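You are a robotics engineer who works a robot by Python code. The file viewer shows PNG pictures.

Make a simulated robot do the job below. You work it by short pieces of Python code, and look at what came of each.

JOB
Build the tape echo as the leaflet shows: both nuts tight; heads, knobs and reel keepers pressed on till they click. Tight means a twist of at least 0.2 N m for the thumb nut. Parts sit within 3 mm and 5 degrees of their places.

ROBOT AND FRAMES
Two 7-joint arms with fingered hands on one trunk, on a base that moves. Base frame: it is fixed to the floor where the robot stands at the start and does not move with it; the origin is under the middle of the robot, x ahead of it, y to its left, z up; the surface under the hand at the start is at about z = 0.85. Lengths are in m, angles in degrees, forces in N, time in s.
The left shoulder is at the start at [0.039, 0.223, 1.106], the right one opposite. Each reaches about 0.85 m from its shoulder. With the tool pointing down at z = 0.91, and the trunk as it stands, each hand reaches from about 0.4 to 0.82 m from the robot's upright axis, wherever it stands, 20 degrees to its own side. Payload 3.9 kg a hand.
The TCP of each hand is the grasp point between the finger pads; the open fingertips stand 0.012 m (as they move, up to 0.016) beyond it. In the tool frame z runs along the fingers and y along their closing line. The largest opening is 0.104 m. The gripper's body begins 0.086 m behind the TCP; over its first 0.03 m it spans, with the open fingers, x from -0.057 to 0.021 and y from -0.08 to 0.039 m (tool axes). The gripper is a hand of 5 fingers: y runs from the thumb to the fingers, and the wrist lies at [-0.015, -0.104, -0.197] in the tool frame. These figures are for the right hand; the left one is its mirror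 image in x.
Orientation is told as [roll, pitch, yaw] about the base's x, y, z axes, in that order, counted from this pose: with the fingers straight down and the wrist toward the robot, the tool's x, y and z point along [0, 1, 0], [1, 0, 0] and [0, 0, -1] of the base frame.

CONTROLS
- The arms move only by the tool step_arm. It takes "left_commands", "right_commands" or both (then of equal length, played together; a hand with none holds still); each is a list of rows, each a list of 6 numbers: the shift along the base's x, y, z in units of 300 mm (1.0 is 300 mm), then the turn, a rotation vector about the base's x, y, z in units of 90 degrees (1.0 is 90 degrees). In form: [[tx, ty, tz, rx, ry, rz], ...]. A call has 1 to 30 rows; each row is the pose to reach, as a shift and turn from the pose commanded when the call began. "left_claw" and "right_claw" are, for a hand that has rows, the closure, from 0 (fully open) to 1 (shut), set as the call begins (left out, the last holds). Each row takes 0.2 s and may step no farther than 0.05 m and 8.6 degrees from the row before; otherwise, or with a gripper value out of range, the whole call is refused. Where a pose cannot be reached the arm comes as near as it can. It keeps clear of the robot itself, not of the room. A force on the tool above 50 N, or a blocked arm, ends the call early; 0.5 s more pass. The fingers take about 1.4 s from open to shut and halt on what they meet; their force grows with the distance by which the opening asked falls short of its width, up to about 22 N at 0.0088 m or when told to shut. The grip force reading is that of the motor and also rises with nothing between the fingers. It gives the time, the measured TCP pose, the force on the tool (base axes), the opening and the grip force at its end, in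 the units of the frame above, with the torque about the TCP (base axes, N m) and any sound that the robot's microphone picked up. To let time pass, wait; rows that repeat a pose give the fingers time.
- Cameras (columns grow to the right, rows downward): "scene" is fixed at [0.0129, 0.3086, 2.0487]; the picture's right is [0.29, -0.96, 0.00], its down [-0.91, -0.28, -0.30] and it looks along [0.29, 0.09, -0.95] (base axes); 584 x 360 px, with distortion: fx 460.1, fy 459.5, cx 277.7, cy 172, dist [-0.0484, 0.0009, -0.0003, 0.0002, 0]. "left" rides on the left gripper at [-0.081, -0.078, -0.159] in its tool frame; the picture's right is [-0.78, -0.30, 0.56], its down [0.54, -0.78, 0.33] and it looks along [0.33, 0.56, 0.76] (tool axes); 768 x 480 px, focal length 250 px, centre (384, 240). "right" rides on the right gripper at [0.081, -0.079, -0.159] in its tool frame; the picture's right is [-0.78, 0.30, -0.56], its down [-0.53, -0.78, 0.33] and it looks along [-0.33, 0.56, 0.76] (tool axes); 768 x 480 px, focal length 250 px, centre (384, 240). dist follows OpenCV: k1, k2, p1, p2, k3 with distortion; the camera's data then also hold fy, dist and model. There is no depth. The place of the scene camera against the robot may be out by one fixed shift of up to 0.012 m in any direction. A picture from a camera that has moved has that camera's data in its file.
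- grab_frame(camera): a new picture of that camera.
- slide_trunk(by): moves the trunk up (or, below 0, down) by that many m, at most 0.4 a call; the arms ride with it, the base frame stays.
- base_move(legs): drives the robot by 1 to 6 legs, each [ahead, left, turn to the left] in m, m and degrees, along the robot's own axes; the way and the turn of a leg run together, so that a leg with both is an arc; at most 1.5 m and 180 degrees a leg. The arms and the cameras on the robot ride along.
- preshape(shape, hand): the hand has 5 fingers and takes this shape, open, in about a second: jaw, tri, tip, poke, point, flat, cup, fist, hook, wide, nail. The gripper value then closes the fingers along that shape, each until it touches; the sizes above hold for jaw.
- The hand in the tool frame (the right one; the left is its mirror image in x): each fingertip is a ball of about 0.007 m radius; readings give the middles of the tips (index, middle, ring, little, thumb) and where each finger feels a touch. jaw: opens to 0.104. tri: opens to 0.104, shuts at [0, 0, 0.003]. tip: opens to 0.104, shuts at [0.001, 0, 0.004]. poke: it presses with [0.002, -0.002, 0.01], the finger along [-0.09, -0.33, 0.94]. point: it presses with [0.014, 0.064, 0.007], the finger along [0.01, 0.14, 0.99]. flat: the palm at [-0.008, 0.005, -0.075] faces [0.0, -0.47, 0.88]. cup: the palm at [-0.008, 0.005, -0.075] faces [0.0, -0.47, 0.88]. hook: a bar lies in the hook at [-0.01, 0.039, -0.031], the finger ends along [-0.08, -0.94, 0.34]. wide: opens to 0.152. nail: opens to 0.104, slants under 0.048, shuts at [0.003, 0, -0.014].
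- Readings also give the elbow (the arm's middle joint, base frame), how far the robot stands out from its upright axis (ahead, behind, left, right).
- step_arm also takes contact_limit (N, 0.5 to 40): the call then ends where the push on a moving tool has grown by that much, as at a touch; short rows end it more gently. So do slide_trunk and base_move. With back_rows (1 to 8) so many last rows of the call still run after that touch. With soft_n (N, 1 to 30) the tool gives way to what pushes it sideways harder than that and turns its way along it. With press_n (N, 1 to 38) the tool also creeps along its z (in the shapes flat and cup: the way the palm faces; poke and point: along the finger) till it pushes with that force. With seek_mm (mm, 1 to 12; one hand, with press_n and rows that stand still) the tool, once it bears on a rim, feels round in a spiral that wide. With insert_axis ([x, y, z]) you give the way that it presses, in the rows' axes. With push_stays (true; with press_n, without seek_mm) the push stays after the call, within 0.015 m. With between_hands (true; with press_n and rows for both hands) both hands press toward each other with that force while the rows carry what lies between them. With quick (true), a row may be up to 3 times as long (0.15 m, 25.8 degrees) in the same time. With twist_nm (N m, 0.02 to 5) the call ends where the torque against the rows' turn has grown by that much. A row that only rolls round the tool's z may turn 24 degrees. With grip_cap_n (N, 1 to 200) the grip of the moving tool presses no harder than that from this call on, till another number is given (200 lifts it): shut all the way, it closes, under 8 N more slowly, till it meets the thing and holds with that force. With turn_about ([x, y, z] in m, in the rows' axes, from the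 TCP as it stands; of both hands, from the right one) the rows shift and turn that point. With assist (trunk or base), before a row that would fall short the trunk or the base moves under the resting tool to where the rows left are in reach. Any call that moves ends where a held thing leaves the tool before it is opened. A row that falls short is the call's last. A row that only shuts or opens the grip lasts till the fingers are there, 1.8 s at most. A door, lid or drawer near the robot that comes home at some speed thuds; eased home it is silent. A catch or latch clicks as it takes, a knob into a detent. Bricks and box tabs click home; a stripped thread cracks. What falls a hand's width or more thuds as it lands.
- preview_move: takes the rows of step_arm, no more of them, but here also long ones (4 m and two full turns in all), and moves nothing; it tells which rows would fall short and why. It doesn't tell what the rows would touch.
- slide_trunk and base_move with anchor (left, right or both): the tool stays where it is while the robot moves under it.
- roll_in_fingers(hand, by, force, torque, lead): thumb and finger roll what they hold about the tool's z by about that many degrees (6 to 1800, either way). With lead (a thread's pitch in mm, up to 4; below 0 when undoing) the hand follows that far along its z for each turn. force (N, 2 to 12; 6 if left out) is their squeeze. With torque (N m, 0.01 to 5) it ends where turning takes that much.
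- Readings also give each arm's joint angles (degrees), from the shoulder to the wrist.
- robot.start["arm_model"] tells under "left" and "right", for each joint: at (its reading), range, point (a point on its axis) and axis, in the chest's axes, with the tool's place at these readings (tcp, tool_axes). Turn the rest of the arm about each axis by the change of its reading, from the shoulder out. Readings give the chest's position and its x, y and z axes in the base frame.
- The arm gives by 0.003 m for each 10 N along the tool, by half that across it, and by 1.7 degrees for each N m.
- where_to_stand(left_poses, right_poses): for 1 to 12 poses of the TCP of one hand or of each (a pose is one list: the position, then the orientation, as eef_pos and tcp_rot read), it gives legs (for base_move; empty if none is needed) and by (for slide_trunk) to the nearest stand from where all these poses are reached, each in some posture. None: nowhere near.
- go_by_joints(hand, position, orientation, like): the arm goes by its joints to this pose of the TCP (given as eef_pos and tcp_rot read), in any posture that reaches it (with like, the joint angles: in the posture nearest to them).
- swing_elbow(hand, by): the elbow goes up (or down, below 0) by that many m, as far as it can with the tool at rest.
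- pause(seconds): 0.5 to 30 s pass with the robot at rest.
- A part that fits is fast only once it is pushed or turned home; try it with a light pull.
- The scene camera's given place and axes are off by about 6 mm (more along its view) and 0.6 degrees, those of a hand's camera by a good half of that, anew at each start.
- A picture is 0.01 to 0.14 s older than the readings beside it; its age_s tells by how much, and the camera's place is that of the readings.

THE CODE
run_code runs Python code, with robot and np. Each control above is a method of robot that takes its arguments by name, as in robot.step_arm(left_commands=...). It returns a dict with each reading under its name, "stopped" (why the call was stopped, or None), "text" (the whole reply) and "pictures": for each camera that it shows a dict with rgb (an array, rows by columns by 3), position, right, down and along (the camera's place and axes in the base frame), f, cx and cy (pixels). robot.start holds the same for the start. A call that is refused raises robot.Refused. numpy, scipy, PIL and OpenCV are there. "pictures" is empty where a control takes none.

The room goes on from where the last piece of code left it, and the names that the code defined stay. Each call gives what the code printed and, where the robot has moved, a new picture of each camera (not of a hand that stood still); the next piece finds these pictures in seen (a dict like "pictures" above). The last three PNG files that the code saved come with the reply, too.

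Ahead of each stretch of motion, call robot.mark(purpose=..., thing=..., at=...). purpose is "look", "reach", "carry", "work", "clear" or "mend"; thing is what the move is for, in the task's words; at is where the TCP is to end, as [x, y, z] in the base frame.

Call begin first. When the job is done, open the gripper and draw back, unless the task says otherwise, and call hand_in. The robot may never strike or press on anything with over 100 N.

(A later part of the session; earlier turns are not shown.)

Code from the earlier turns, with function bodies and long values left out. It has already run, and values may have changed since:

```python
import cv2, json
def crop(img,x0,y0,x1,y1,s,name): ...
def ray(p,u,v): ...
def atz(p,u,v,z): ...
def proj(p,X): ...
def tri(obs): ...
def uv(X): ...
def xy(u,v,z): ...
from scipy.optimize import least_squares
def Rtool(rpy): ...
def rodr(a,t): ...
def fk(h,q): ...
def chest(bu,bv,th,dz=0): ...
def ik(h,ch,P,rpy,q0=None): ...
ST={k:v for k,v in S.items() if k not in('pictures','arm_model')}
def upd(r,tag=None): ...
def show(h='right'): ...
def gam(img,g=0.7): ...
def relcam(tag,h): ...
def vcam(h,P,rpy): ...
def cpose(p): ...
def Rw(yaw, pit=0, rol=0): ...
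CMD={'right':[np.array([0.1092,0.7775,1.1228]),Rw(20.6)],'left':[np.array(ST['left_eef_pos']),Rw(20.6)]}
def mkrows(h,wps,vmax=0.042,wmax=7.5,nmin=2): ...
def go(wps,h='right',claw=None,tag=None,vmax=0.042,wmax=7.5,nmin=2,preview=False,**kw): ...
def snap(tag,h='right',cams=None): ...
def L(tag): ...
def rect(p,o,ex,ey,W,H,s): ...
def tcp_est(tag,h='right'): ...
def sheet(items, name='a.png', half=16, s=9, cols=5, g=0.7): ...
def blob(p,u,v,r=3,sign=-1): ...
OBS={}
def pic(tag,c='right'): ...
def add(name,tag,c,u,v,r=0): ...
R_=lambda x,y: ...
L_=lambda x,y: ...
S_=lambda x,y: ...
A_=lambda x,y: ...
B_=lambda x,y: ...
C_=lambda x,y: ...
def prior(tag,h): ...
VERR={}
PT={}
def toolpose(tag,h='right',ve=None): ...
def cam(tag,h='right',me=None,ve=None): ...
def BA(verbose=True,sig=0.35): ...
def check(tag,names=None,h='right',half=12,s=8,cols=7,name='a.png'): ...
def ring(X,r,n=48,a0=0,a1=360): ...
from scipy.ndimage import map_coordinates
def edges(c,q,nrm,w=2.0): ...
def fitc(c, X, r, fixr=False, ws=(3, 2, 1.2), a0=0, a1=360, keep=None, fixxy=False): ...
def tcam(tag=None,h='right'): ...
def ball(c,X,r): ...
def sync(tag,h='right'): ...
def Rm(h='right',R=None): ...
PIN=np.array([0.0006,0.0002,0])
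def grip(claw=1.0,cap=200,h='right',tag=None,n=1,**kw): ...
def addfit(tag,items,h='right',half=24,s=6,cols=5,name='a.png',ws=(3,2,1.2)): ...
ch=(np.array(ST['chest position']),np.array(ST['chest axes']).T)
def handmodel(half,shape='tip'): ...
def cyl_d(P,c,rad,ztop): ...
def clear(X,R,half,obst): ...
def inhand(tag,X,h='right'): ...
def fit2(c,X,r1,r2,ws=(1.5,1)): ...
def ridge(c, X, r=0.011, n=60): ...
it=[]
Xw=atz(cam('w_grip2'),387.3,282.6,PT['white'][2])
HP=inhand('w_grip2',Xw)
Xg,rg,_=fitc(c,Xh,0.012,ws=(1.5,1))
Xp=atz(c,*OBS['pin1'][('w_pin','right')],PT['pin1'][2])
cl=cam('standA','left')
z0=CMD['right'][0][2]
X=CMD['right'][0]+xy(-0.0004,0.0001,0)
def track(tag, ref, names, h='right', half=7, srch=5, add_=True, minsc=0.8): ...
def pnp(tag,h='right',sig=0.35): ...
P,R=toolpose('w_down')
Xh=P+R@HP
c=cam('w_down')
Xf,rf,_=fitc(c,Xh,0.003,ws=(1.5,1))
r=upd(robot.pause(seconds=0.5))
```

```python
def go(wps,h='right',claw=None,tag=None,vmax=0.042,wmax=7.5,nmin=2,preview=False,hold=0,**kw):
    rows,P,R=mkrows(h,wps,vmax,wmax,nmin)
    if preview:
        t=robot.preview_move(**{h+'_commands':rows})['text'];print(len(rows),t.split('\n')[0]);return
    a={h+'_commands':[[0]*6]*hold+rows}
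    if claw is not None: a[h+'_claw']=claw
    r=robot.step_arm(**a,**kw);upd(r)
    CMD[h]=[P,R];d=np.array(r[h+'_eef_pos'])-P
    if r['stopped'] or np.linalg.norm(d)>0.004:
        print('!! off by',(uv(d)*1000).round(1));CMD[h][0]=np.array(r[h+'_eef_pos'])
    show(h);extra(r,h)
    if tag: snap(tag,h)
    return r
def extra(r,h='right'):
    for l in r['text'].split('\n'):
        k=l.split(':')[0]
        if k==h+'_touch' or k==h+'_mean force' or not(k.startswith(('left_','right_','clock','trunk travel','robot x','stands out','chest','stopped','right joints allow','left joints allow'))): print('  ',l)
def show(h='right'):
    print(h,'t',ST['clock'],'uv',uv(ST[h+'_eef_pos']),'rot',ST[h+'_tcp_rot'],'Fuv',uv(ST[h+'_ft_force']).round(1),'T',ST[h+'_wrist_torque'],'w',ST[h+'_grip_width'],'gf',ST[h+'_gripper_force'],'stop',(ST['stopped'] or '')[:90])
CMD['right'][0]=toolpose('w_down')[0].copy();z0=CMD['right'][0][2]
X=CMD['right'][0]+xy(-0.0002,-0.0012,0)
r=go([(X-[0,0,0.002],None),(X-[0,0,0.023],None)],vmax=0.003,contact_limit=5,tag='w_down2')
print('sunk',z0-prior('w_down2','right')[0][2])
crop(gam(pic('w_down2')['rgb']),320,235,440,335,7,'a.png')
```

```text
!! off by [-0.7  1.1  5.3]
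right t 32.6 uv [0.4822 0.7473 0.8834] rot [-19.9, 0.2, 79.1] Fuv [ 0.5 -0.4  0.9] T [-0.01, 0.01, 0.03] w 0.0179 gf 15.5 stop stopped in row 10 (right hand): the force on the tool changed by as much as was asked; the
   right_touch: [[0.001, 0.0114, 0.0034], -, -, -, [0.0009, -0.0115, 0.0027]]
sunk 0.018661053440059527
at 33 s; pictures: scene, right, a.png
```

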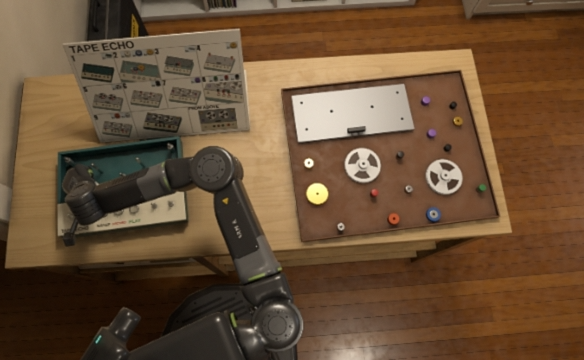

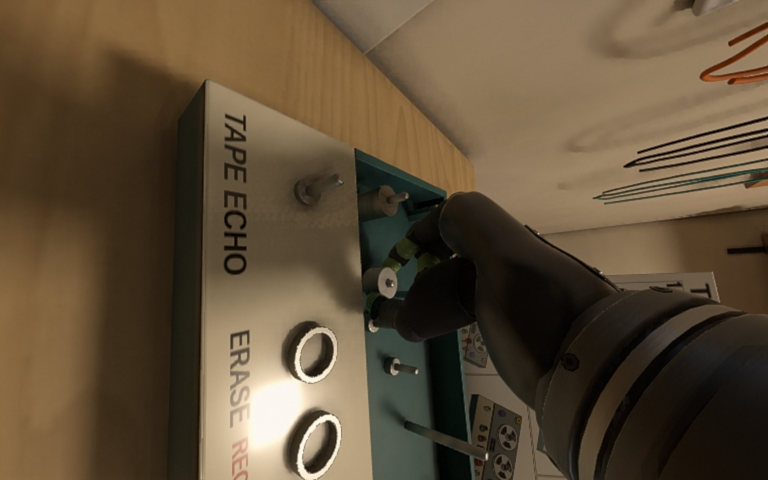

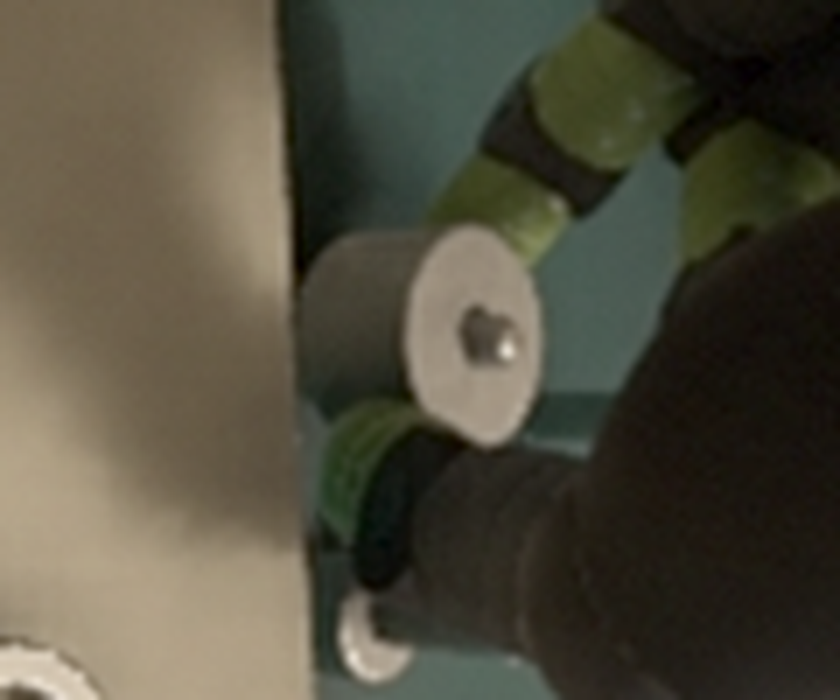

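```python
def clawfor(w): return float(np.clip(1-(w-0.002)/0.1023,0,1))
X=CMD['right'][0]+[0,0,0.075]
robot.mark(purpose='clear',thing='white pulley',at=list(X))
r=go([(X,None)],claw=clawfor(0.031),hold=2,vmax=0.03,tag='w_up')
B=uv(PT['blue'])
w=[(xy(0.55,0.45,1.0),Rw(25,0,-12)),(xy(0.52,0.12,1.0),Rw(-30)),(xy(B[0]+0.01,B[1]+0.01,0.94),Rw(-70)),(xy(B[0],B[1],0.905),Rw(-74))]
go(w,preview=True)
print(check('w_up',['pin1','pin2','pin3','spL','spR','potL','studL','gL','cFL','cPL'],half=14,s=7))
```

```text
right t 36.1 uv [0.4821 0.7447 0.9572] rot [-19.9, 0.2, 79.1] Fuv [ 0.1 -0.  -0.4] T [0.02, -0.01, 0.0] w 0.0304 gf 0.1 stop 
26 every row is in reach
{'pin1': array([328.7, 281.8]), 'pin2': array([330.3, 315.6]), 'pin3': array([350.7, 353.1]), 'spL': array([392.9, 291.2]), 'spR': array([401.8, 418.9]), 'potL': array([337.6, 212. ]), 'studL': array([392.8, 218.4]), 'gL': array([262.2, 207.9]), 'cFL': array([162.6, 141.2]), 'cPL': array([292.5, 176. ])}
at 36 s; pictures: scene, right, a.png
```

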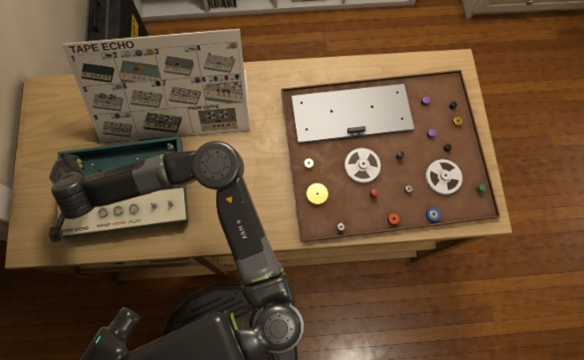

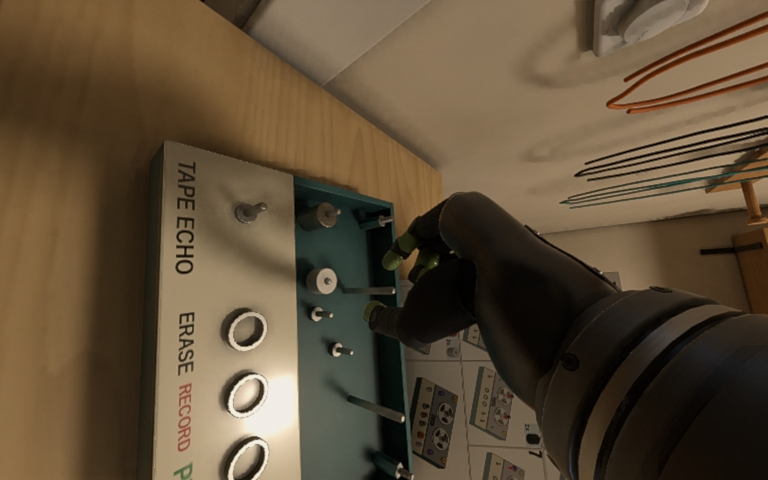

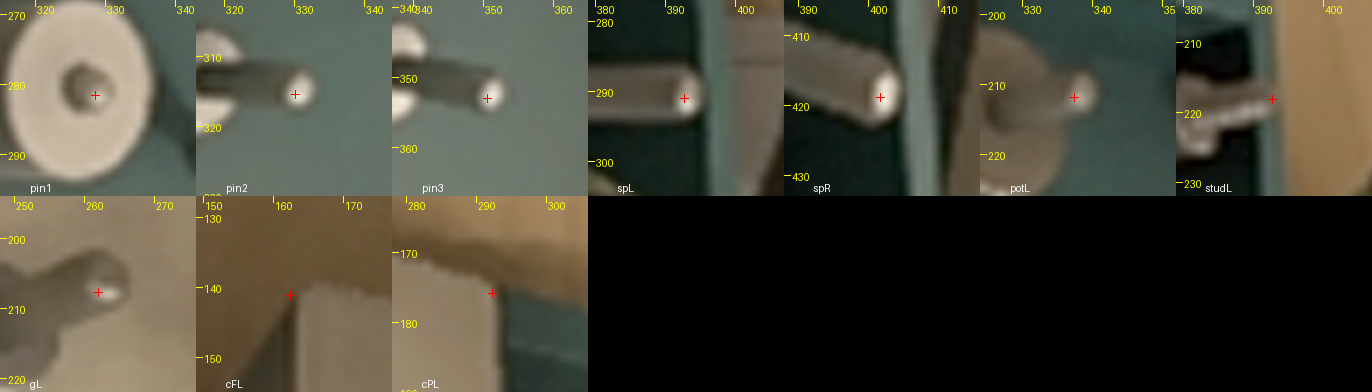

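```python
for k,q in {'pin1':(329.1,281.0),'pin2':(331.0,314.8),'pin3':(351.3,352.3),'spL':(393.4,290.4),'spR':(402.4,418.3),'potL':(339.0,211.0),'gL':(264.3,206.2),'cFL':(163.7,139.8),'cPL':(293.4,174.9)}.items(): add(k,'w_up','right',*q)
c=cam('w_up')
for k in('ring1','ring2','ring3'): add(k,'w_up','right',*proj(c,ridge(c,PT[k])))
robot.mark(purpose='reach',thing='blue wheel',at=list(xy(B[0],B[1],0.866)))
r=go(w,claw=clawfor(0.052),tag='b_hov')
addfit('b_hov',[('blue',.018),('orange',.014),('reel2',.0118),('reel1',.0118),('guide2',.009),('black',.0088),('red',.0088),('hFR',.0035),('knob2',.011),('keep2',.009)],ws=(2.5,1.5,1),half=30,s=5)
```

```text
!! off by [ 0.2 -4.9 -2. ]
right t 42.5 uv [ 0.3461 -0.1455  0.903 ] rot [0.1, 0.1, -53.0] Fuv [ 1.5  0.5 -0.3] T [0.01, -0.04, -0.02] w 0.0502 gf 0.0 stop 
blue [-0.2  0.2  0. ] 35.8
orange [-0.2 -0.3  0. ] 27.8
reel2 [-0.3  0.5  0. ] 23.9
Traceback (most recent call last):
  File "code32", line 7, in <module>
    addfit('b_hov',[('blue',.018),('orange',.014),('reel2',.0118),('reel1',.0118),('guide2',.009),('black',.0088),('red',.0088),('hFR',.0035),('knob2',.011),('keep2',.009)],ws=(2.5,1.5,1),half=30,s=5)
    ~~~~~~^^^^^^^^^^^^^^^^^^^^^^^^^^^^^^^^^^^^^^^^^^^^^^^^^^^^^^^^^^^^^^^^^^^^^^^^^^^^^^^^^^^^^^^^^^^^^^^^^^^^^^^^^^^^^^^^^^^^^^^^^^^^^^^^^^^^^^^^^^^^^^^^^^^^^^^^^^^^^^^^^^^^^^^^^^^^^^^^^^^^^^^^^^^^^^
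  File "code20", line 5, in addfit
    X,r,e=fitc(c,PT[k],r0,ws=ws);q=proj(c,X);add(k,tag,h,*q);print(k,(uv(X-PT[k])*1000).round(1),round(r*2000,1))
          ~~~~^^^^^^^^^^^^^^^^^^
  File "code17", line 24, in fitc
    e,st=edges(c,q[ok],n[ok],w);Wp=np.array([atz(c,*p,X[2]) for p in e]);wt=np.clip(st/np.median(st),0,1)
         ~~~~~^^^^^^^^^^^^^^^^^
  File "code17", line 10, in edges
    x0,y0=np.maximum(np.floor(pts.reshape(-1,2).min(0)).astype(int)-4,0);x1,y1=np.ceil(pts.reshape(-1,2).max(0)).astype(int)+5
                              ~~~~~~~~~~~~~~~~~~~~~^^^
ValueError: zero-size array to reduction operation minimum which has no identity
at 43 s; pictures: scene, right
```

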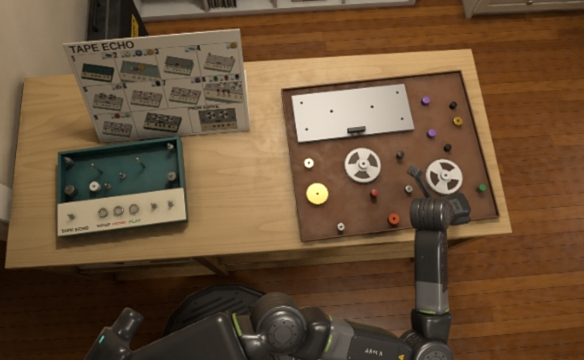

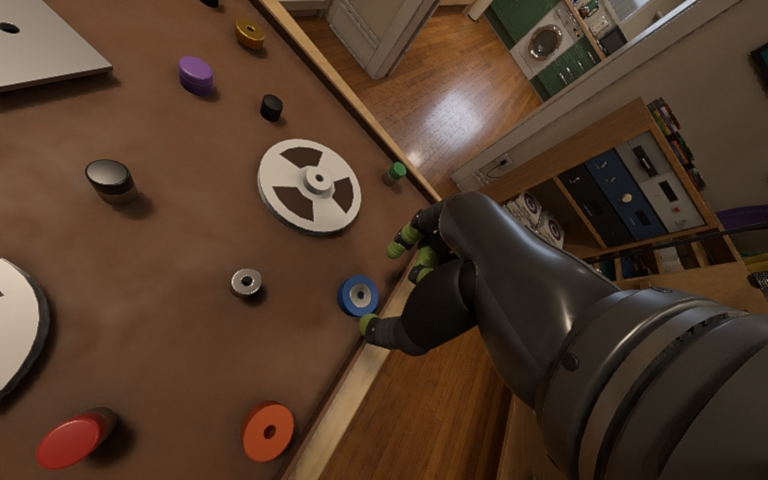

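```python
addfit('b_hov',[('blue',.018),('orange',.014),('reel2',.0118),('guide2',.009),('black',.0088),('red',.0088),('hFR',.0035),('knob2',.011),('keep2',.009),('green',.0088),('nut2',.013)],ws=(2.5,1.5,1),half=30,s=4,cols=6)
BA(False)
for k in ('blue','yellow','green','pin1','pin2','pin3','spL','spR'): print(k,uv(PT[k]))
c=cam('b_hov');sheet([(str(z),c,358,295,[proj(c,ring(np.r_[PT['blue'][:2],z],0.018,40))]) for z in(0.853,0.855)],'b.png',half=30,s=9)
```

```text
blue [-0.2  0.2  0. ] 35.8
orange [-0.2 -0.3  0. ] 27.8
reel2 [-0.3  0.5  0. ] 23.9
guide2 [-0.  -0.9  0. ] 17.7
black [-0.1 -0.4  0. ] 16.3
red [-1. -0.  0.] 16.7
hFR [-0.8  0.2  0. ] 7.3
knob2 [-0.6  0.2  0. ] 21.1
keep2 [-0.7  0.4  0. ] 17.3
green [-0.2  0.6  0. ] 18.0
nut2 [-1.5  1.1  0. ] 24.9
right [ 3.2 -4.  -0.8] [ 0.39  0.16 -0.11] sd [0.6 0.6 1. ]
left [ 0.2 -1.1 -2.4] [-0.07  0.15  0.14] sd [1.  1.  1.2]
scene [-0.3  4.7 -2.1] [-0.19  0.39 -0.08] sd [3.5 3.3 1.9]
blue [ 0.3459 -0.1402  0.8655]
yellow [0.424  0.1603 0.8665]
green [ 0.4048 -0.2789  0.8793]
pin1 [0.4814 0.7472 0.8887]
pin2 [0.4838 0.7159 0.8887]
pin3 [0.5097 0.6769 0.8888]
spL [0.5255 0.7364 0.9313]
spR [0.5329 0.6207 0.9313]
at 43 s; pictures: a.png, b.png
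```

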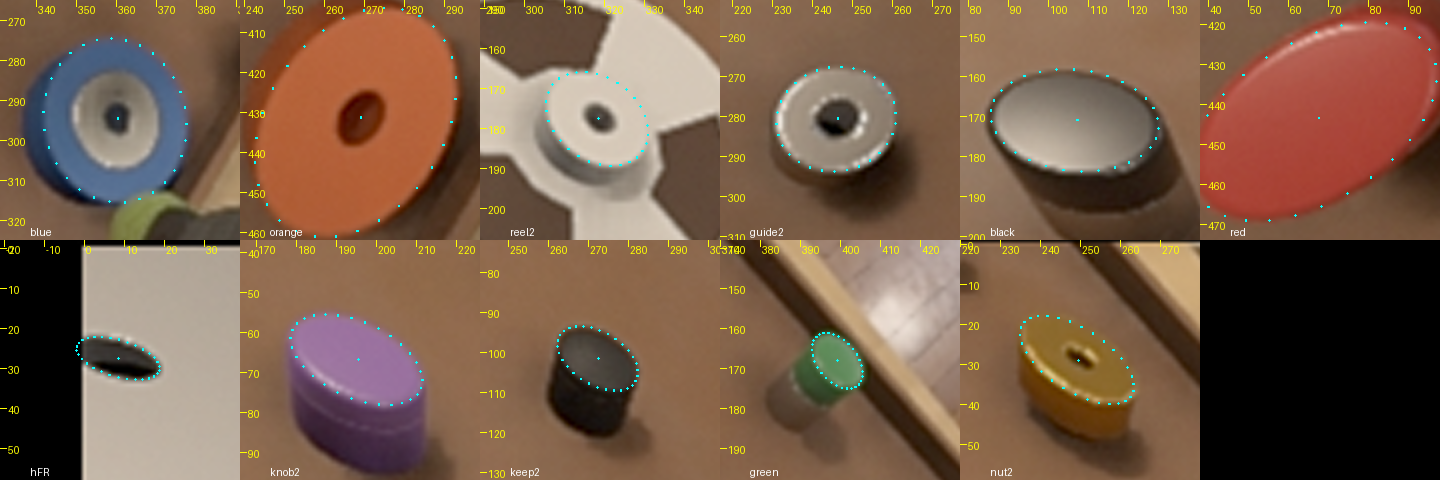

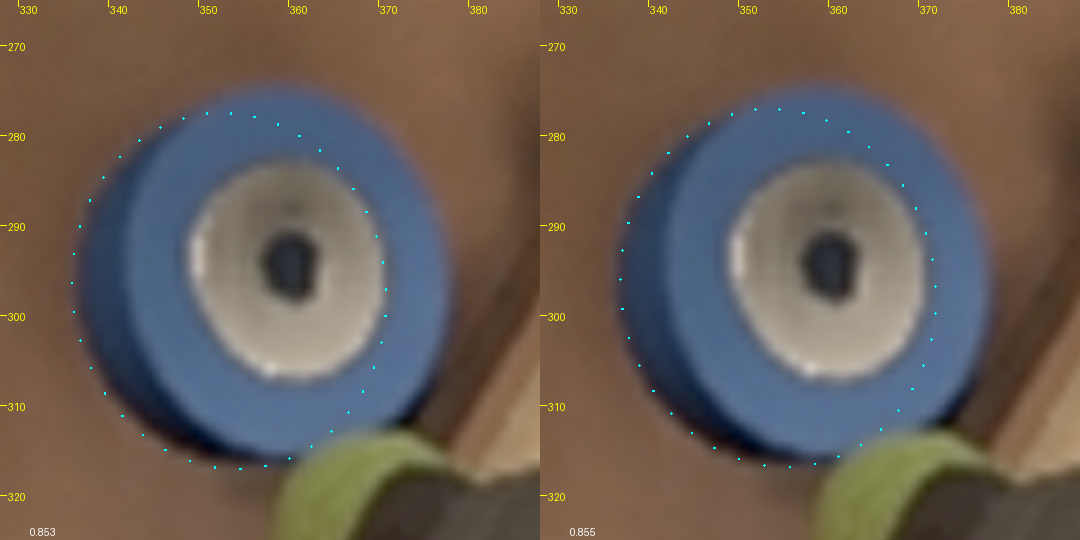

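```python
ZT=0.854
def grip(claw=1.0,cap=200,h='right',tag=None,n=1,**kw):
    r=robot.step_arm(**{h+'_commands':[[0]*6]*n,h+'_claw':claw},grip_cap_n=cap,**kw);upd(r);show(h);extra(r,h);print('  tips',r[h+'_fingertips'][0],r[h+'_fingertips'][4])
    if tag: snap(tag,h)
    return r
sync('b_hov')
Xb=atz(cam('b_hov'),*OBS['blue'][('b_hov','right')],PT['blue'][2])
X=np.r_[Xb[:2],0.8650]-Rm()@PIN
r=go([(X+[0,0,0.015],None),(X,None)],vmax=0.015,contact_limit=2.5)
r=grip(1.0,15,tag='b_grip')
addfit('b_grip',[('orange',.014),('reel2',.0118),('guide2',.009),('black',.0088),('keep2',.009),('green',.0088)],ws=(2.5,1.5,1),half=30,s=4,cols=6)
pnp('b_grip');c=cam('b_grip');Xf,rf,_=fitc(c,PT['blue'],0.018);print(uv(Xf),rf,inhand('b_grip',Xf))
sheet([('b',c,385,283,[proj(c,ring(Xf,rf,40)),proj(c,Xf),proj(c,ring(Xf-[0,0,.0115],rf,40))])],'b.png',half=45,s=7)
```

```text
sync [ 0.3  1.1 -0.1] rot err [ 0.16  0.02 -0.03]
!! off by [-0.9  0.9  1.7]
right t 45.0 uv [ 0.3444 -0.1392  0.8667] rot [0.0, 0.1, -53.0] Fuv [0.5 0.2 0. ] T [0.0, -0.05, -0.01] w 0.0503 gf 0.0 stop stopped in row 5 (right hand): the force on the tool changed by as much as was asked; the 
right t 46.3 uv [ 0.3444 -0.1391  0.8669] rot [0.0, 0.1, -53.0] Fuv [-1.  -0.3  0.4] T [-0.01, 0.03, 0.0] w 0.0299 gf 15.1 stop 
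   right_mean force: [0.11, -0.13, 0.72]
   right_touch: [[0.0002, 0.0181, 0.0047], -, -, -, [-0.0005, -0.0184, 0.0031]]
  tips [0.0, 0.0214, 0.0042] [0.0002, -0.0232, 0.0024]
orange [ 0.7 -0.5  0. ] 27.8
reel2 [0.4 0.2 0. ] 24.0
guide2 [ 0.4 -0.4  0. ] 17.9
black [ 0.1 -0.5  0. ] 16.4
keep2 [-0.2  0.6  0. ] 17.3
green [0.5 0.6 0. ] 17.8
pnp [-0.4  0.5  0.6] [-0.02 -0.03  0.02] {'reel2': [0.2, 0.1], 'orange': [0.1, -0.1], 'guide2': [-0.2, 0.0], 'black': [-0.1, 0.2], 'keep2': [0.2, -0.2], 'green': [0.1, 0.1]}
[ 0.3458 -0.1384  0.8655] 0.017967884573944937 [ 0.0019 -0.0003  0.0015]
at 46 s; pictures: scene, right, a.png, b.png
```

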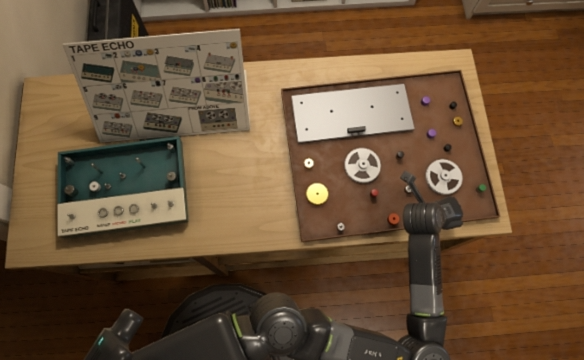

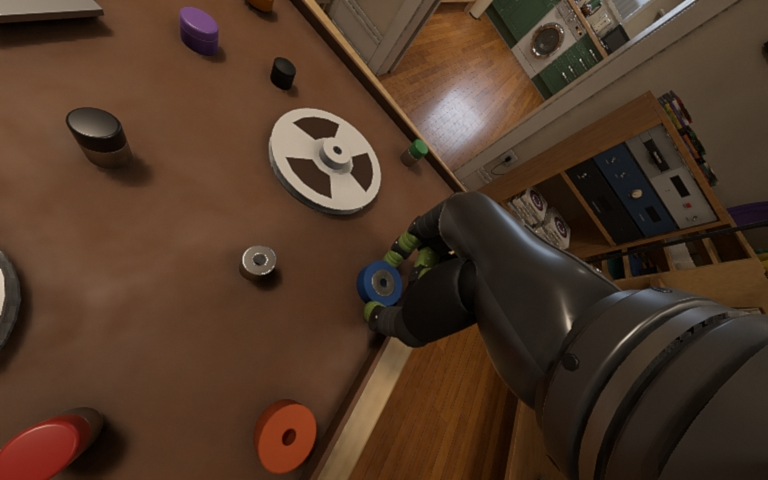

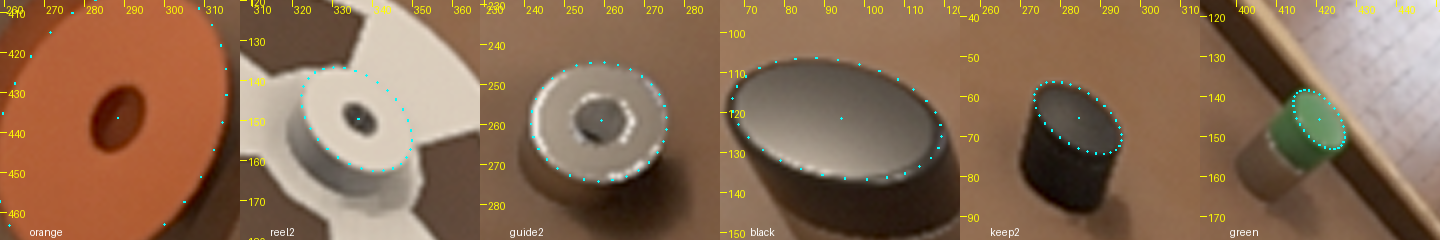

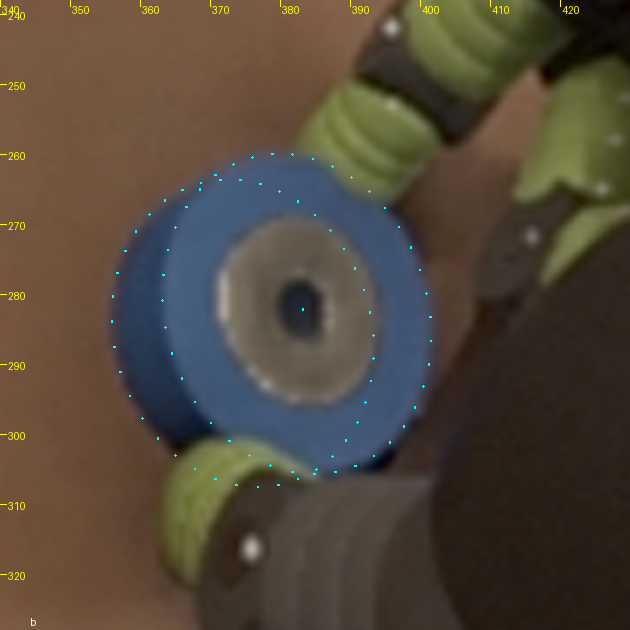

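```python
HP=inhand('b_grip',Xf);sync('b_grip');Hh=0.0115
def heldcheck(tag,HP,r,Rg=None,ws=(2.5,1.5,1),h='right'):
    P,R=toolpose(tag,h);c=cam(tag,h);Xh=P+R@HP;Xf,rf,_=fitc(c,Xh,r,ws=ws);print('held: shift',(R.T@(Xf-Xh)*1000).round(1),'d',round(rf*2000,1));return Xf,np.linalg.norm(Xf-Xh)
R=Rw(-28);X=PT['pin2']+[0,0,Hh+0.025]-Rm(R=R)@HP
robot.mark(purpose='carry',thing='blue wheel to the middle wheel pin',at=list(np.r_[X[:2],0.882]))
r=go([(CMD['right'][0]+[0,0,0.025],None)],vmax=0.01,tag='b_lift')
Xf,d=heldcheck('b_lift',HP,0.018)
w=[(CMD['right'][0]+[0,0,0.05],None),(xy(0.53,0.12,1.0),Rw(-42)),(xy(0.55,0.45,1.0),Rw(-25)),(X+xy(0,-0.02,0.06),R),(X+[0,0,0.03],R),(X,R)]
go(w,preview=True)
```

```text
sync [-0.3 -0.1  0.3] rot err [0.1  0.01 0.02]
right t 47.8 uv [ 0.345  -0.1387  0.8931] rot [0.1, 0.2, -53.0] Fuv [-0.2  0.2 -0.4] T [0.01, -0.02, -0.05] w 0.0302 gf 6.7 stop 
   right_touch: [[0.0015, 0.0174, 0.0037], -, -, -, [-0.0002, -0.0179, 0.0029]]
held: shift [ 0.3 -0.2  0. ] d 36.0
27 every row is in reach
at 48 s; pictures: scene, right
```

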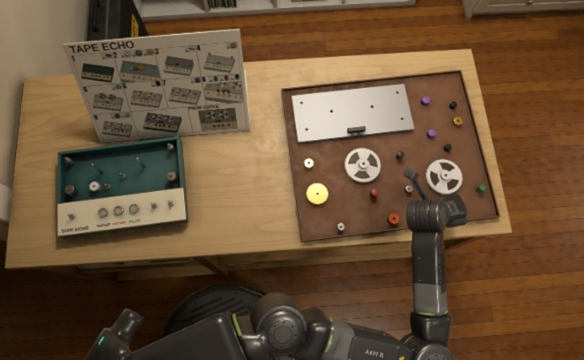

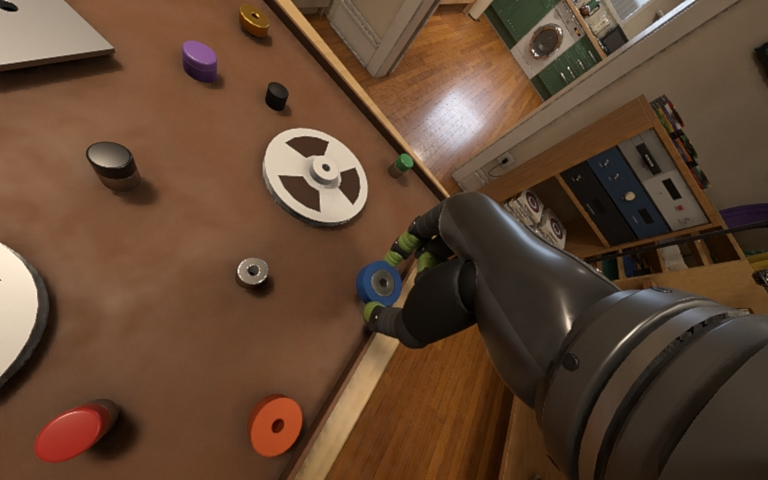

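```python
HP=inhand('b_lift',Xf);X=PT['pin2']+[0,0,Hh+0.008]-Rm(R=R)@HP
w=[(CMD['right'][0]+[0,0,0.05],None),(xy(0.53,0.12,1.0),Rw(-42)),(xy(0.55,0.45,1.0),Rw(-28)),(X+xy(0,-0.02,0.075),R),(X+[0,0,0.04],R),(X,R)]
r=go(w,tag='b_pin')
CH=['pin1','pin2','pin3','spL','spR','potL','potR','studL','studR','gL','pP','ring1','ring2','ring3','cFL','cPL','cBL','cPR','cFR']
print(check('b_pin',CH,half=12,s=7,cols=8))
```

```text
right t 54.5 uv [0.4835 0.7144 0.9113] rot [0.1, 0.3, -7.0] Fuv [0.6 0.1 0. ] T [0.03, -0.02, -0.02] w 0.0292 gf 7.3 stop 
   right_touch: [[0.0006, 0.018, 0.0044], -, -, -, [0.0018, -0.018, 0.0025]]
{'pin1': array([334.5, 290.5]), 'pin2': array([369.2, 287.6]), 'pin3': array([402.1, 260.7]), 'spL': array([370.1, 219. ]), 'spR': array([470.5, 230.2]), 'potL': array([245.2, 298.4]), 'potR': array([506.7, 277.9]), 'studL': array([241.7, 168.1]), 'studR': array([490.7, 213.4]), 'gL': array([269.1, 456.2]), 'pP': array([515.7, 358. ]), 'ring1': array([386.6, 397.3]), 'ring2': array([427.5, 381.8]), 'ring3': array([460.2, 369.6]), 'cPL': array([170.9, 376.8]), 'cBL': array([192.4, 139.8]), 'cPR': array([514.5, 308.2]), 'cFR': array([536.8, 382.9])}
at 55 s; pictures: scene, right, a.png
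```

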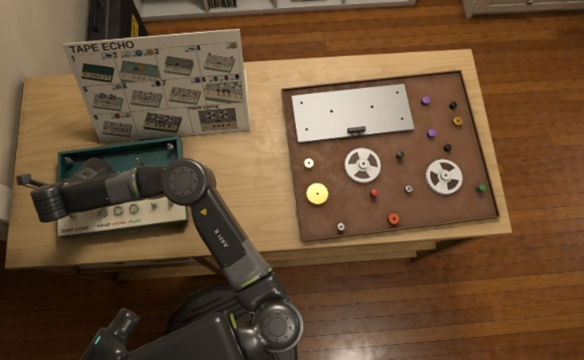

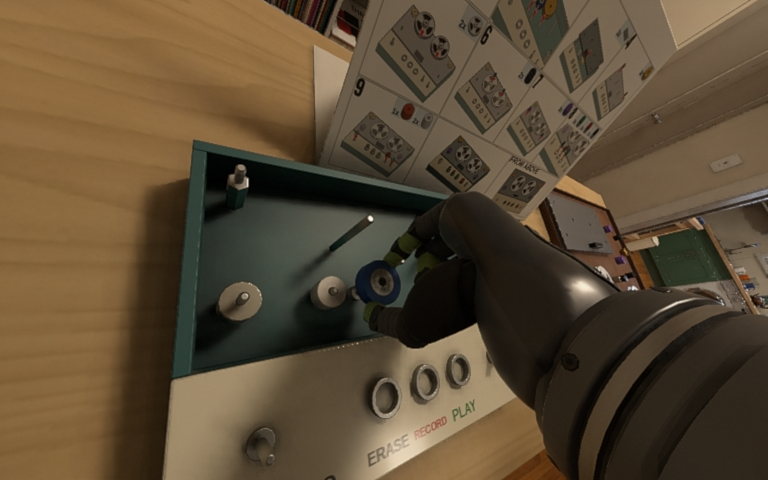

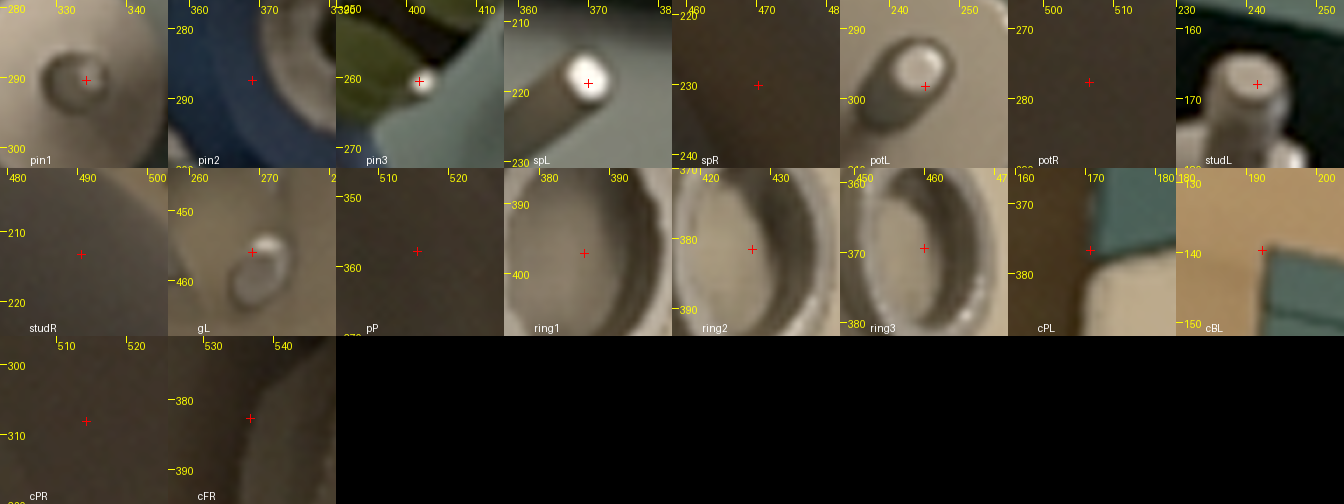

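```python
for k,q in {'pin1':(335.1,290.2),'pin3':(402.3,260.7),'spL':(370.1,218.2),'potL':(244.6,296.0),'studL':(241.0,167.0),'gL':(269.9,459.3),'cBL':(192.8,139.2)}.items(): add(k,'b_pin','right',*q)
c=cam('b_pin');it=[]
for k in('ring1','ring2','ring3'):
    X=ridge(c,PT[k]);add(k,'b_pin','right',*proj(c,X));it.append((k,c,*proj(c,X),[proj(c,ring(X,0.0095,24)),proj(c,ring(X,0.0125,24))]))
BA(False)
for k in CH: print(k,uv(PT[k]),end='; ')
print()
HP=inhand('b_grip',fitc(cam('b_grip'),PT['blue'],0.018)[0]);pnp('b_grip');HP=inhand('b_grip',fitc(cam('b_grip'),PT['blue'],0.018)[0]);print(HP)
Xf,d=heldcheck('b_pin',HP,0.018);print(uv(Xf),'delta',uv(PT['pin2']-Xf)*1000)
c=cam('b_pin');it.append(('held',c,*proj(c,Xf),[proj(c,ring(Xf,0.018,36)),proj(c,ring(Xf-[0,0,Hh],0.018,36)),proj(c,Xf)]))
sheet(it,half=30,s=6,cols=4)
```

```text
right [ 2.9 -3.9 -0.9] [ 0.39  0.18 -0.1 ] sd [0.5 0.5 1. ]
left [-0.3 -1.1 -2.4] [-0.08  0.19  0.14] sd [0.9 0.9 1.2]
scene [-0.   4.5 -1.7] [-0.18  0.4  -0.09] sd [3.4 3.2 1.7]
('w_up', 'right') rms 0.34 [('gL', array([-1.1, -0.1]))] [-0.  -0.5 -0.3]
pin1 [0.4814 0.747  0.8893]; pin2 [0.4837 0.7159 0.8892]; pin3 [0.5095 0.677  0.8893]; spL [0.5257 0.7364 0.9314]; spR [0.5331 0.6205 0.9314]; potL [0.4747 0.8098 0.9099]; potR [0.4921 0.5408 0.91  ]; studL [0.5558 0.8182 0.9126]; studR [0.574  0.5434 0.9126]; gL [0.3998 0.7951 0.9223]; pP [0.4126 0.5834 0.9231]; ring1 [0.405  0.7156 0.9004]; ring2 [0.4076 0.6757 0.9004]; ring3 [0.41   0.6357 0.9003]; cFL [0.3531 0.8317 0.8931]; cPL [0.4381 0.8378 0.8932]; cBL [0.5808 0.8466 0.894 ]; cPR [0.4581 0.5098 0.8931]; cFR [0.3742 0.5039 0.8931]; 
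pnp [-0.3  0.4  0.4] [-0.01 -0.02  0.01] {'reel2': [0.1, 0.0], 'orange': [0.0, -0.0], 'guide2': [-0.1, 0.0], 'black': [-0.1, 0.1], 'keep2': [0.1, -0.1], 'green': [0.1, 0.0]}
[ 0.0017 -0.0002  0.0014]
held: shift [ 1.3 -0.   0. ] d 35.5
[0.4848 0.7157 0.9086] delta [ -1.1198   0.1833 -19.4233]
at 55 s; pictures: a.png
```

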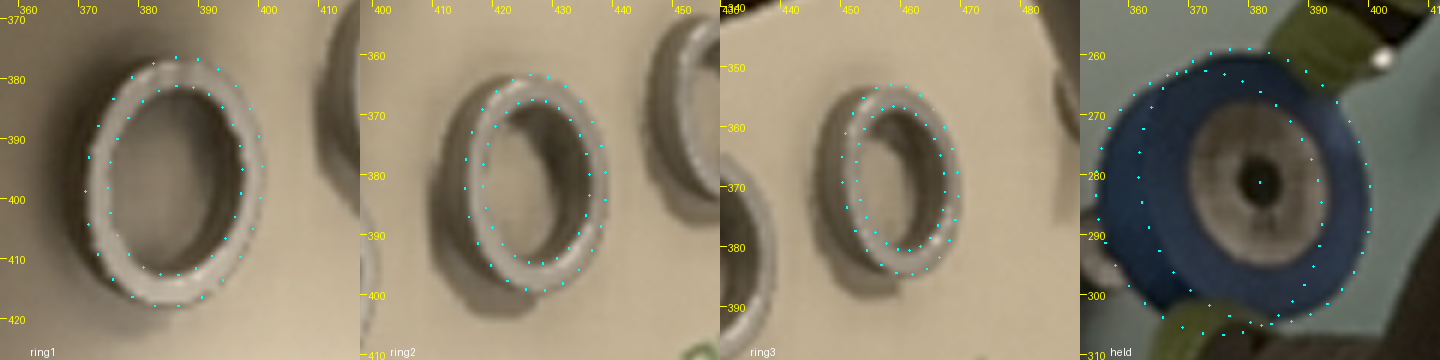

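```python
sync('b_pin');z0=CMD['right'][0][2]
D=PT['pin2']-Xf;X=CMD['right'][0]+[D[0],D[1],0]
r=go([(X-[0,0,0.004],None),(X-[0,0,0.029],None)],vmax=0.003,contact_limit=4,tag='b_down')
print('sunk',z0-prior('b_down','right')[0][2])
crop(gam(pic('b_down')['rgb']),310,225,440,345,7,'a.png')
```

```text
sync [ 0.4 -0.7  0.3] rot err [0.19 0.32 0.01]
right t 57.2 uv [0.4833 0.7148 0.8817] rot [0.1, 0.3, -7.0] Fuv [-1.7  0.   1.6] T [0.02, -0.04, 0.02] w 0.0293 gf 6.6 stop 
   right_touch: [[0.0011, 0.0173, 0.0036], -, -, -, [0.0015, -0.0184, 0.0026]]
sunk 0.02847636967872269
at 57 s; pictures: scene, right, a.png
```

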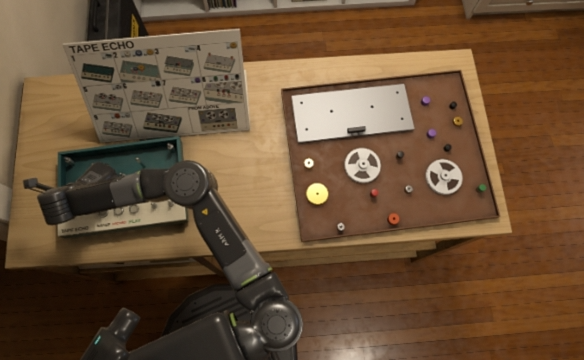

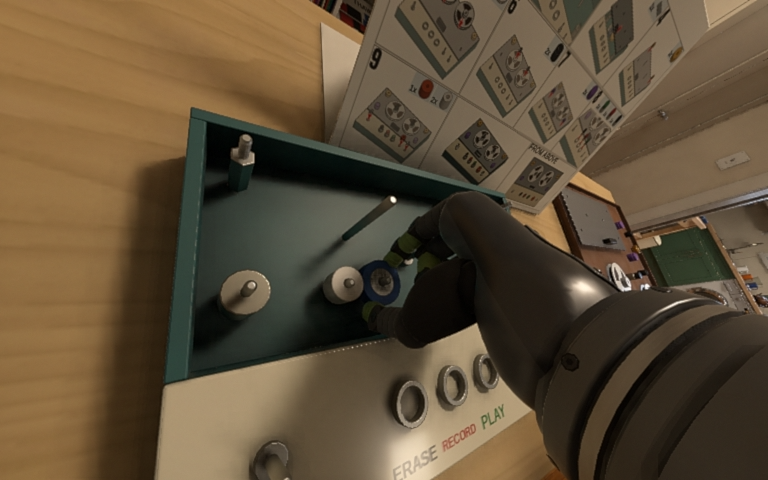

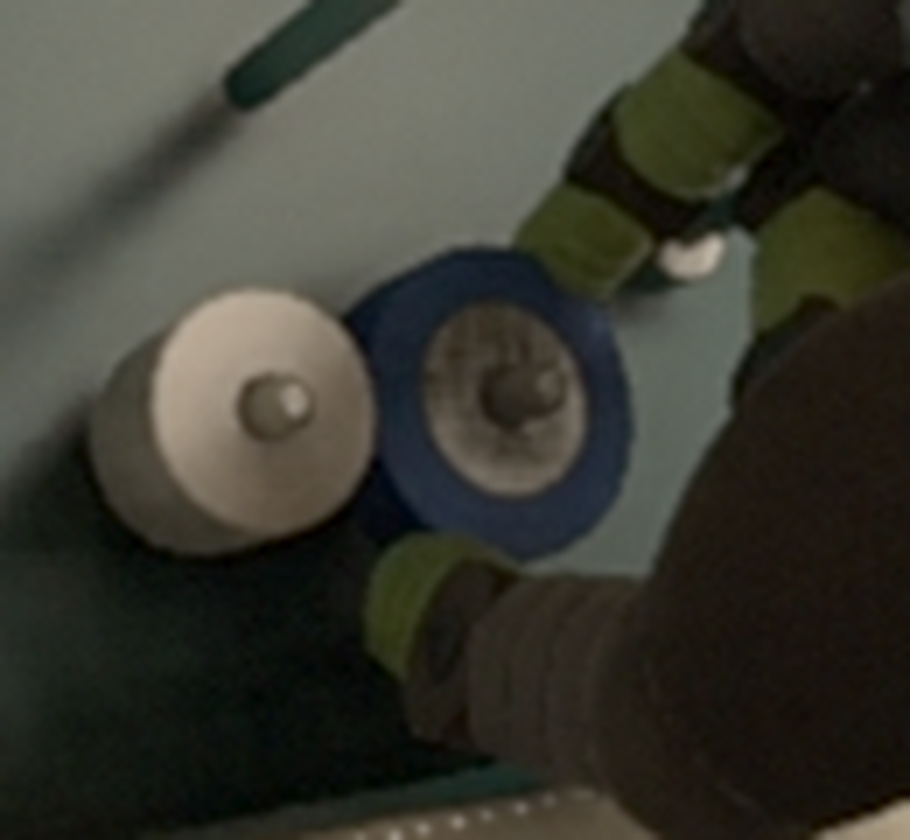

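```python
X=CMD['right'][0]+[0,0,0.085]
robot.mark(purpose='clear',thing='blue wheel',at=list(X))
r=go([(X,None)],claw=clawfor(0.041),hold=2,vmax=0.03,tag='b_up')
Y=uv(PT['yellow'])
for yw in(-20,0,15,30):
    go([(xy(0.52,0.45,0.99),Rw(-5)),(xy(Y[0]+0.01,Y[1]+0.02,0.94),Rw(yw)),(xy(Y[0],Y[1],0.905),Rw(yw)),(xy(Y[0],Y[1],0.864),Rw(yw))],preview=True)
    print(yw,*[np.round(a,1) for a in ik('right',ch,xy(Y[0],Y[1],0.865),[0,0,21+yw])])
print(check('b_up',CH,half=12,s=7,cols=8))
```

```text
right t 60.1 uv [0.4836 0.7149 0.9662] rot [-0.3, 0.2, -7.0] Fuv [-0.6 -0.2  0.1] T [0.02, 0.03, -0.01] w 0.0387 gf 0.0 stop 
18 every row is in reach
-20 [  78.   111.5  -87.8  142.8 -135.7   69.   -95.3] 0.0 1.2 [ 0.1 -0.   1.1]
18 every row is in reach
0 [  85.1  117.7  -93.6  139.4 -127.6   53.2 -123.8] 0.0 4.6 [ 0.1 -0.   1.1]
18 every row is in reach
15 [  79.3  119.8  -89.9  135.2 -114.3   41.1 -147.2] 0.0 8.8 [ 0.1 -0.   1.1]
18 right hand would fall short: row 15, 16, 17, 18 (row 15: joint 7 at its end (1 is at the shoulder); short by 0.009 m and 1.0 degrees; another posture of the arm reaches the last pose; with assist the robot looks for a place from which the rows are in reach)
30 [  34.1  125.3  -64.8  130.7  -90.    11.  -172. ] 4.0 0.0 [ 0.1 -0.   1.3]
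{'pin1': array([312.8, 300.1]), 'pin2': array([342.9, 297. ]), 'pin3': array([373.5, 273.3]), 'spL': array([340.3, 242.6]), 'spR': array([432.1, 246.9]), 'potL': array([237.8, 307.5]), 'potR': array([468.2, 286.1]), 'studL': array([235.7, 204.5]), 'studR': array([456.8, 229. ]), 'gL': array([255.5, 427.3]), 'pP': array([468.2, 355.4]), 'ring1': array([352.7, 386.2]), 'ring2': array([389.3, 374.3]), 'ring3': array([419.7, 364.6]), 'cPL': array([181.9, 368.3]), 'cBL': array([197.2, 181. ]), 'cPR': array([477.5, 312.3]), 'cFR': array([494.1, 377.4])}
at 60 s; pictures: scene, right, a.png
```

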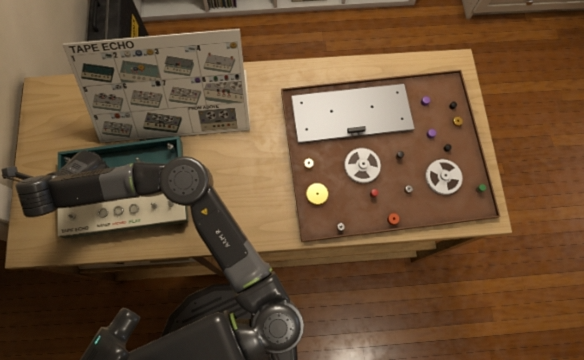

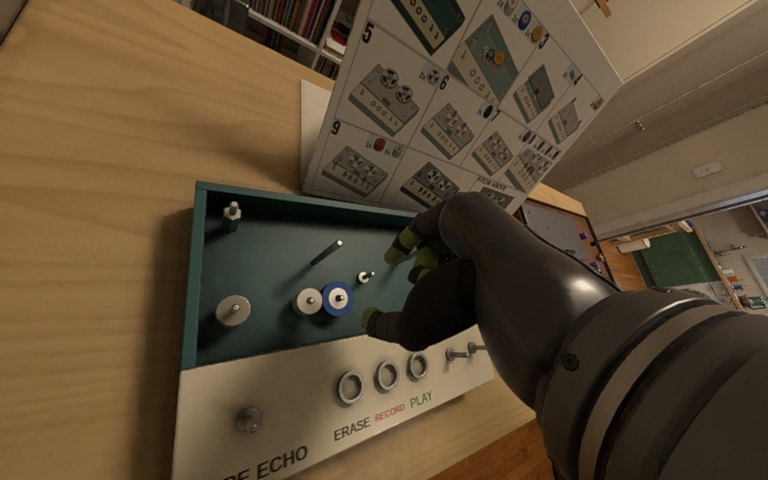

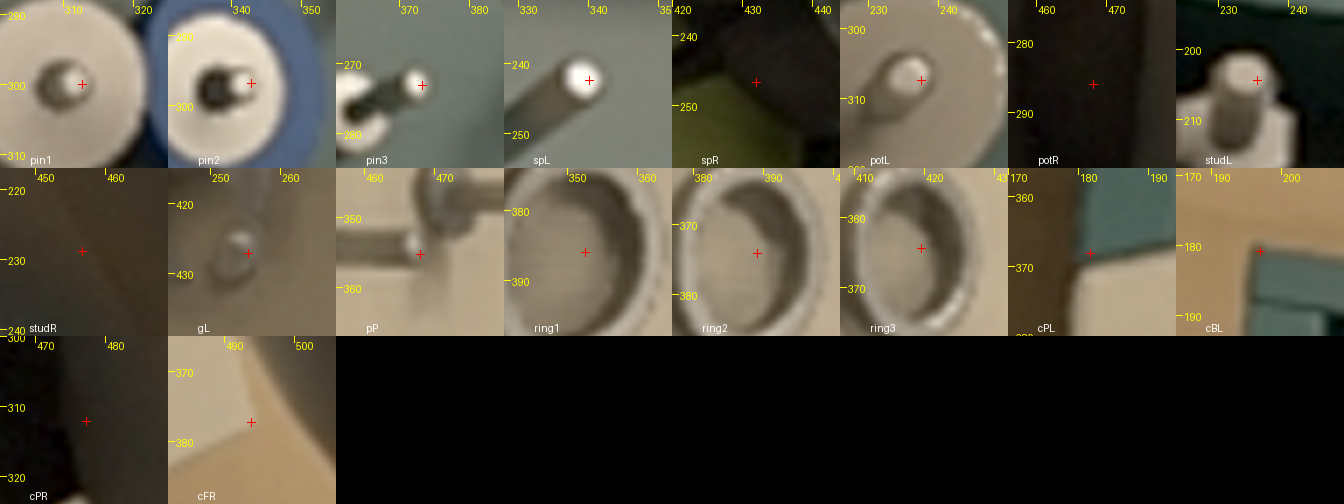

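```python
for k,q in {'pin1':(311.7,299.7),'pin2':(341.9,297.0),'pin3':(372.5,272.9),'spL':(339.2,242.2),'potL':(236.3,306.8),'studL':(234.3,203.5),'gL':(253.8,427.6),'pP':(467.6,354.3),'cBL':(195.8,180.0),'cFR':(494.3,377.6)}.items(): add(k,'b_up','right',*q)
c=cam('b_up')
for k in('ring1','ring2','ring3'): add(k,'b_up','right',*proj(c,ridge(c,PT[k])))
pnp('b_up');sync('b_up')
robot.mark(purpose='reach',thing='yellow flywheel',at=list(xy(Y[0],Y[1],0.866)))
r=upd(robot.preshape(shape='tri',hand='right'));print(r['right_fingertips'])
r=go([(xy(0.52,0.45,0.99),Rw(-8)),(xy(Y[0]+0.01,Y[1]+0.02,0.945),Rw(6)),(xy(Y[0],Y[1]+0.002,0.905),Rw(8))],claw=clawfor(0.076),tag='y_hov');print(r['right_fingertips'])
addfit('y_hov',[('yellow',.03),('nut1',.013),('hFL',.0035),('hBL',.0035),('hML',.004)],ws=(3,2,1),half=45,s=3,cols=5)
```

```text
pnp [-0.3 -1.1 -0.3] [-0.01 -0.01  0.02] {'cFR': [-0.6, -0.2], 'cBL': [-0.2, 0.2], 'studL': [-0.0, 0.2], 'potL': [-0.2, 0.3], 'spL': [0.1, -0.2], 'pin1': [0.1, 0.0], 'pin2': [0.1, -0.3], 'pin3': [0.3, 0.1], 'gL': [-0.1, -0.2], 'ring1': [0.2, -0.3], 'ring2': [0.1, -0.3], 'ring3': [0.2, 0.2], 'pP': [0.1, 1.0]}
sync [ 0.6  0.7 -0.9] rot err [-0.21  0.18 -0.02]
[[0.0072, 0.0547, 0.0047], [-0.0091, 0.0522, 0.0045], [-0.0237, -0.0071, -0.0552], [-0.0369, -0.0081, -0.0616], [-0.0004, -0.0586, 0.0024]]
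right t 65.7 uv [0.4223 0.1628 0.9062] rot [-0.1, -0.2, 28.8] Fuv [-0.4  0.4 -0.4] T [0.02, -0.05, -0.01] w 0.0743 gf 0.0 stop 
[[0.0088, 0.0449, 0.0041], [-0.0088, 0.0449, 0.0039], [-0.0237, -0.0071, -0.0552], [-0.0369, -0.0081, -0.0616], [-0.0005, -0.0465, 0.0037]]
yellow [0.2 0.8 0. ] 56.6
nut1 [0.2 1.  0. ] 25.5
hFL [1.2 1.2 0. ] 5.9
hBL [2.  1.1 0. ] 6.6
hML [1.5 1.3 0. ] 7.0
at 66 s; pictures: scene, right, a.png
```

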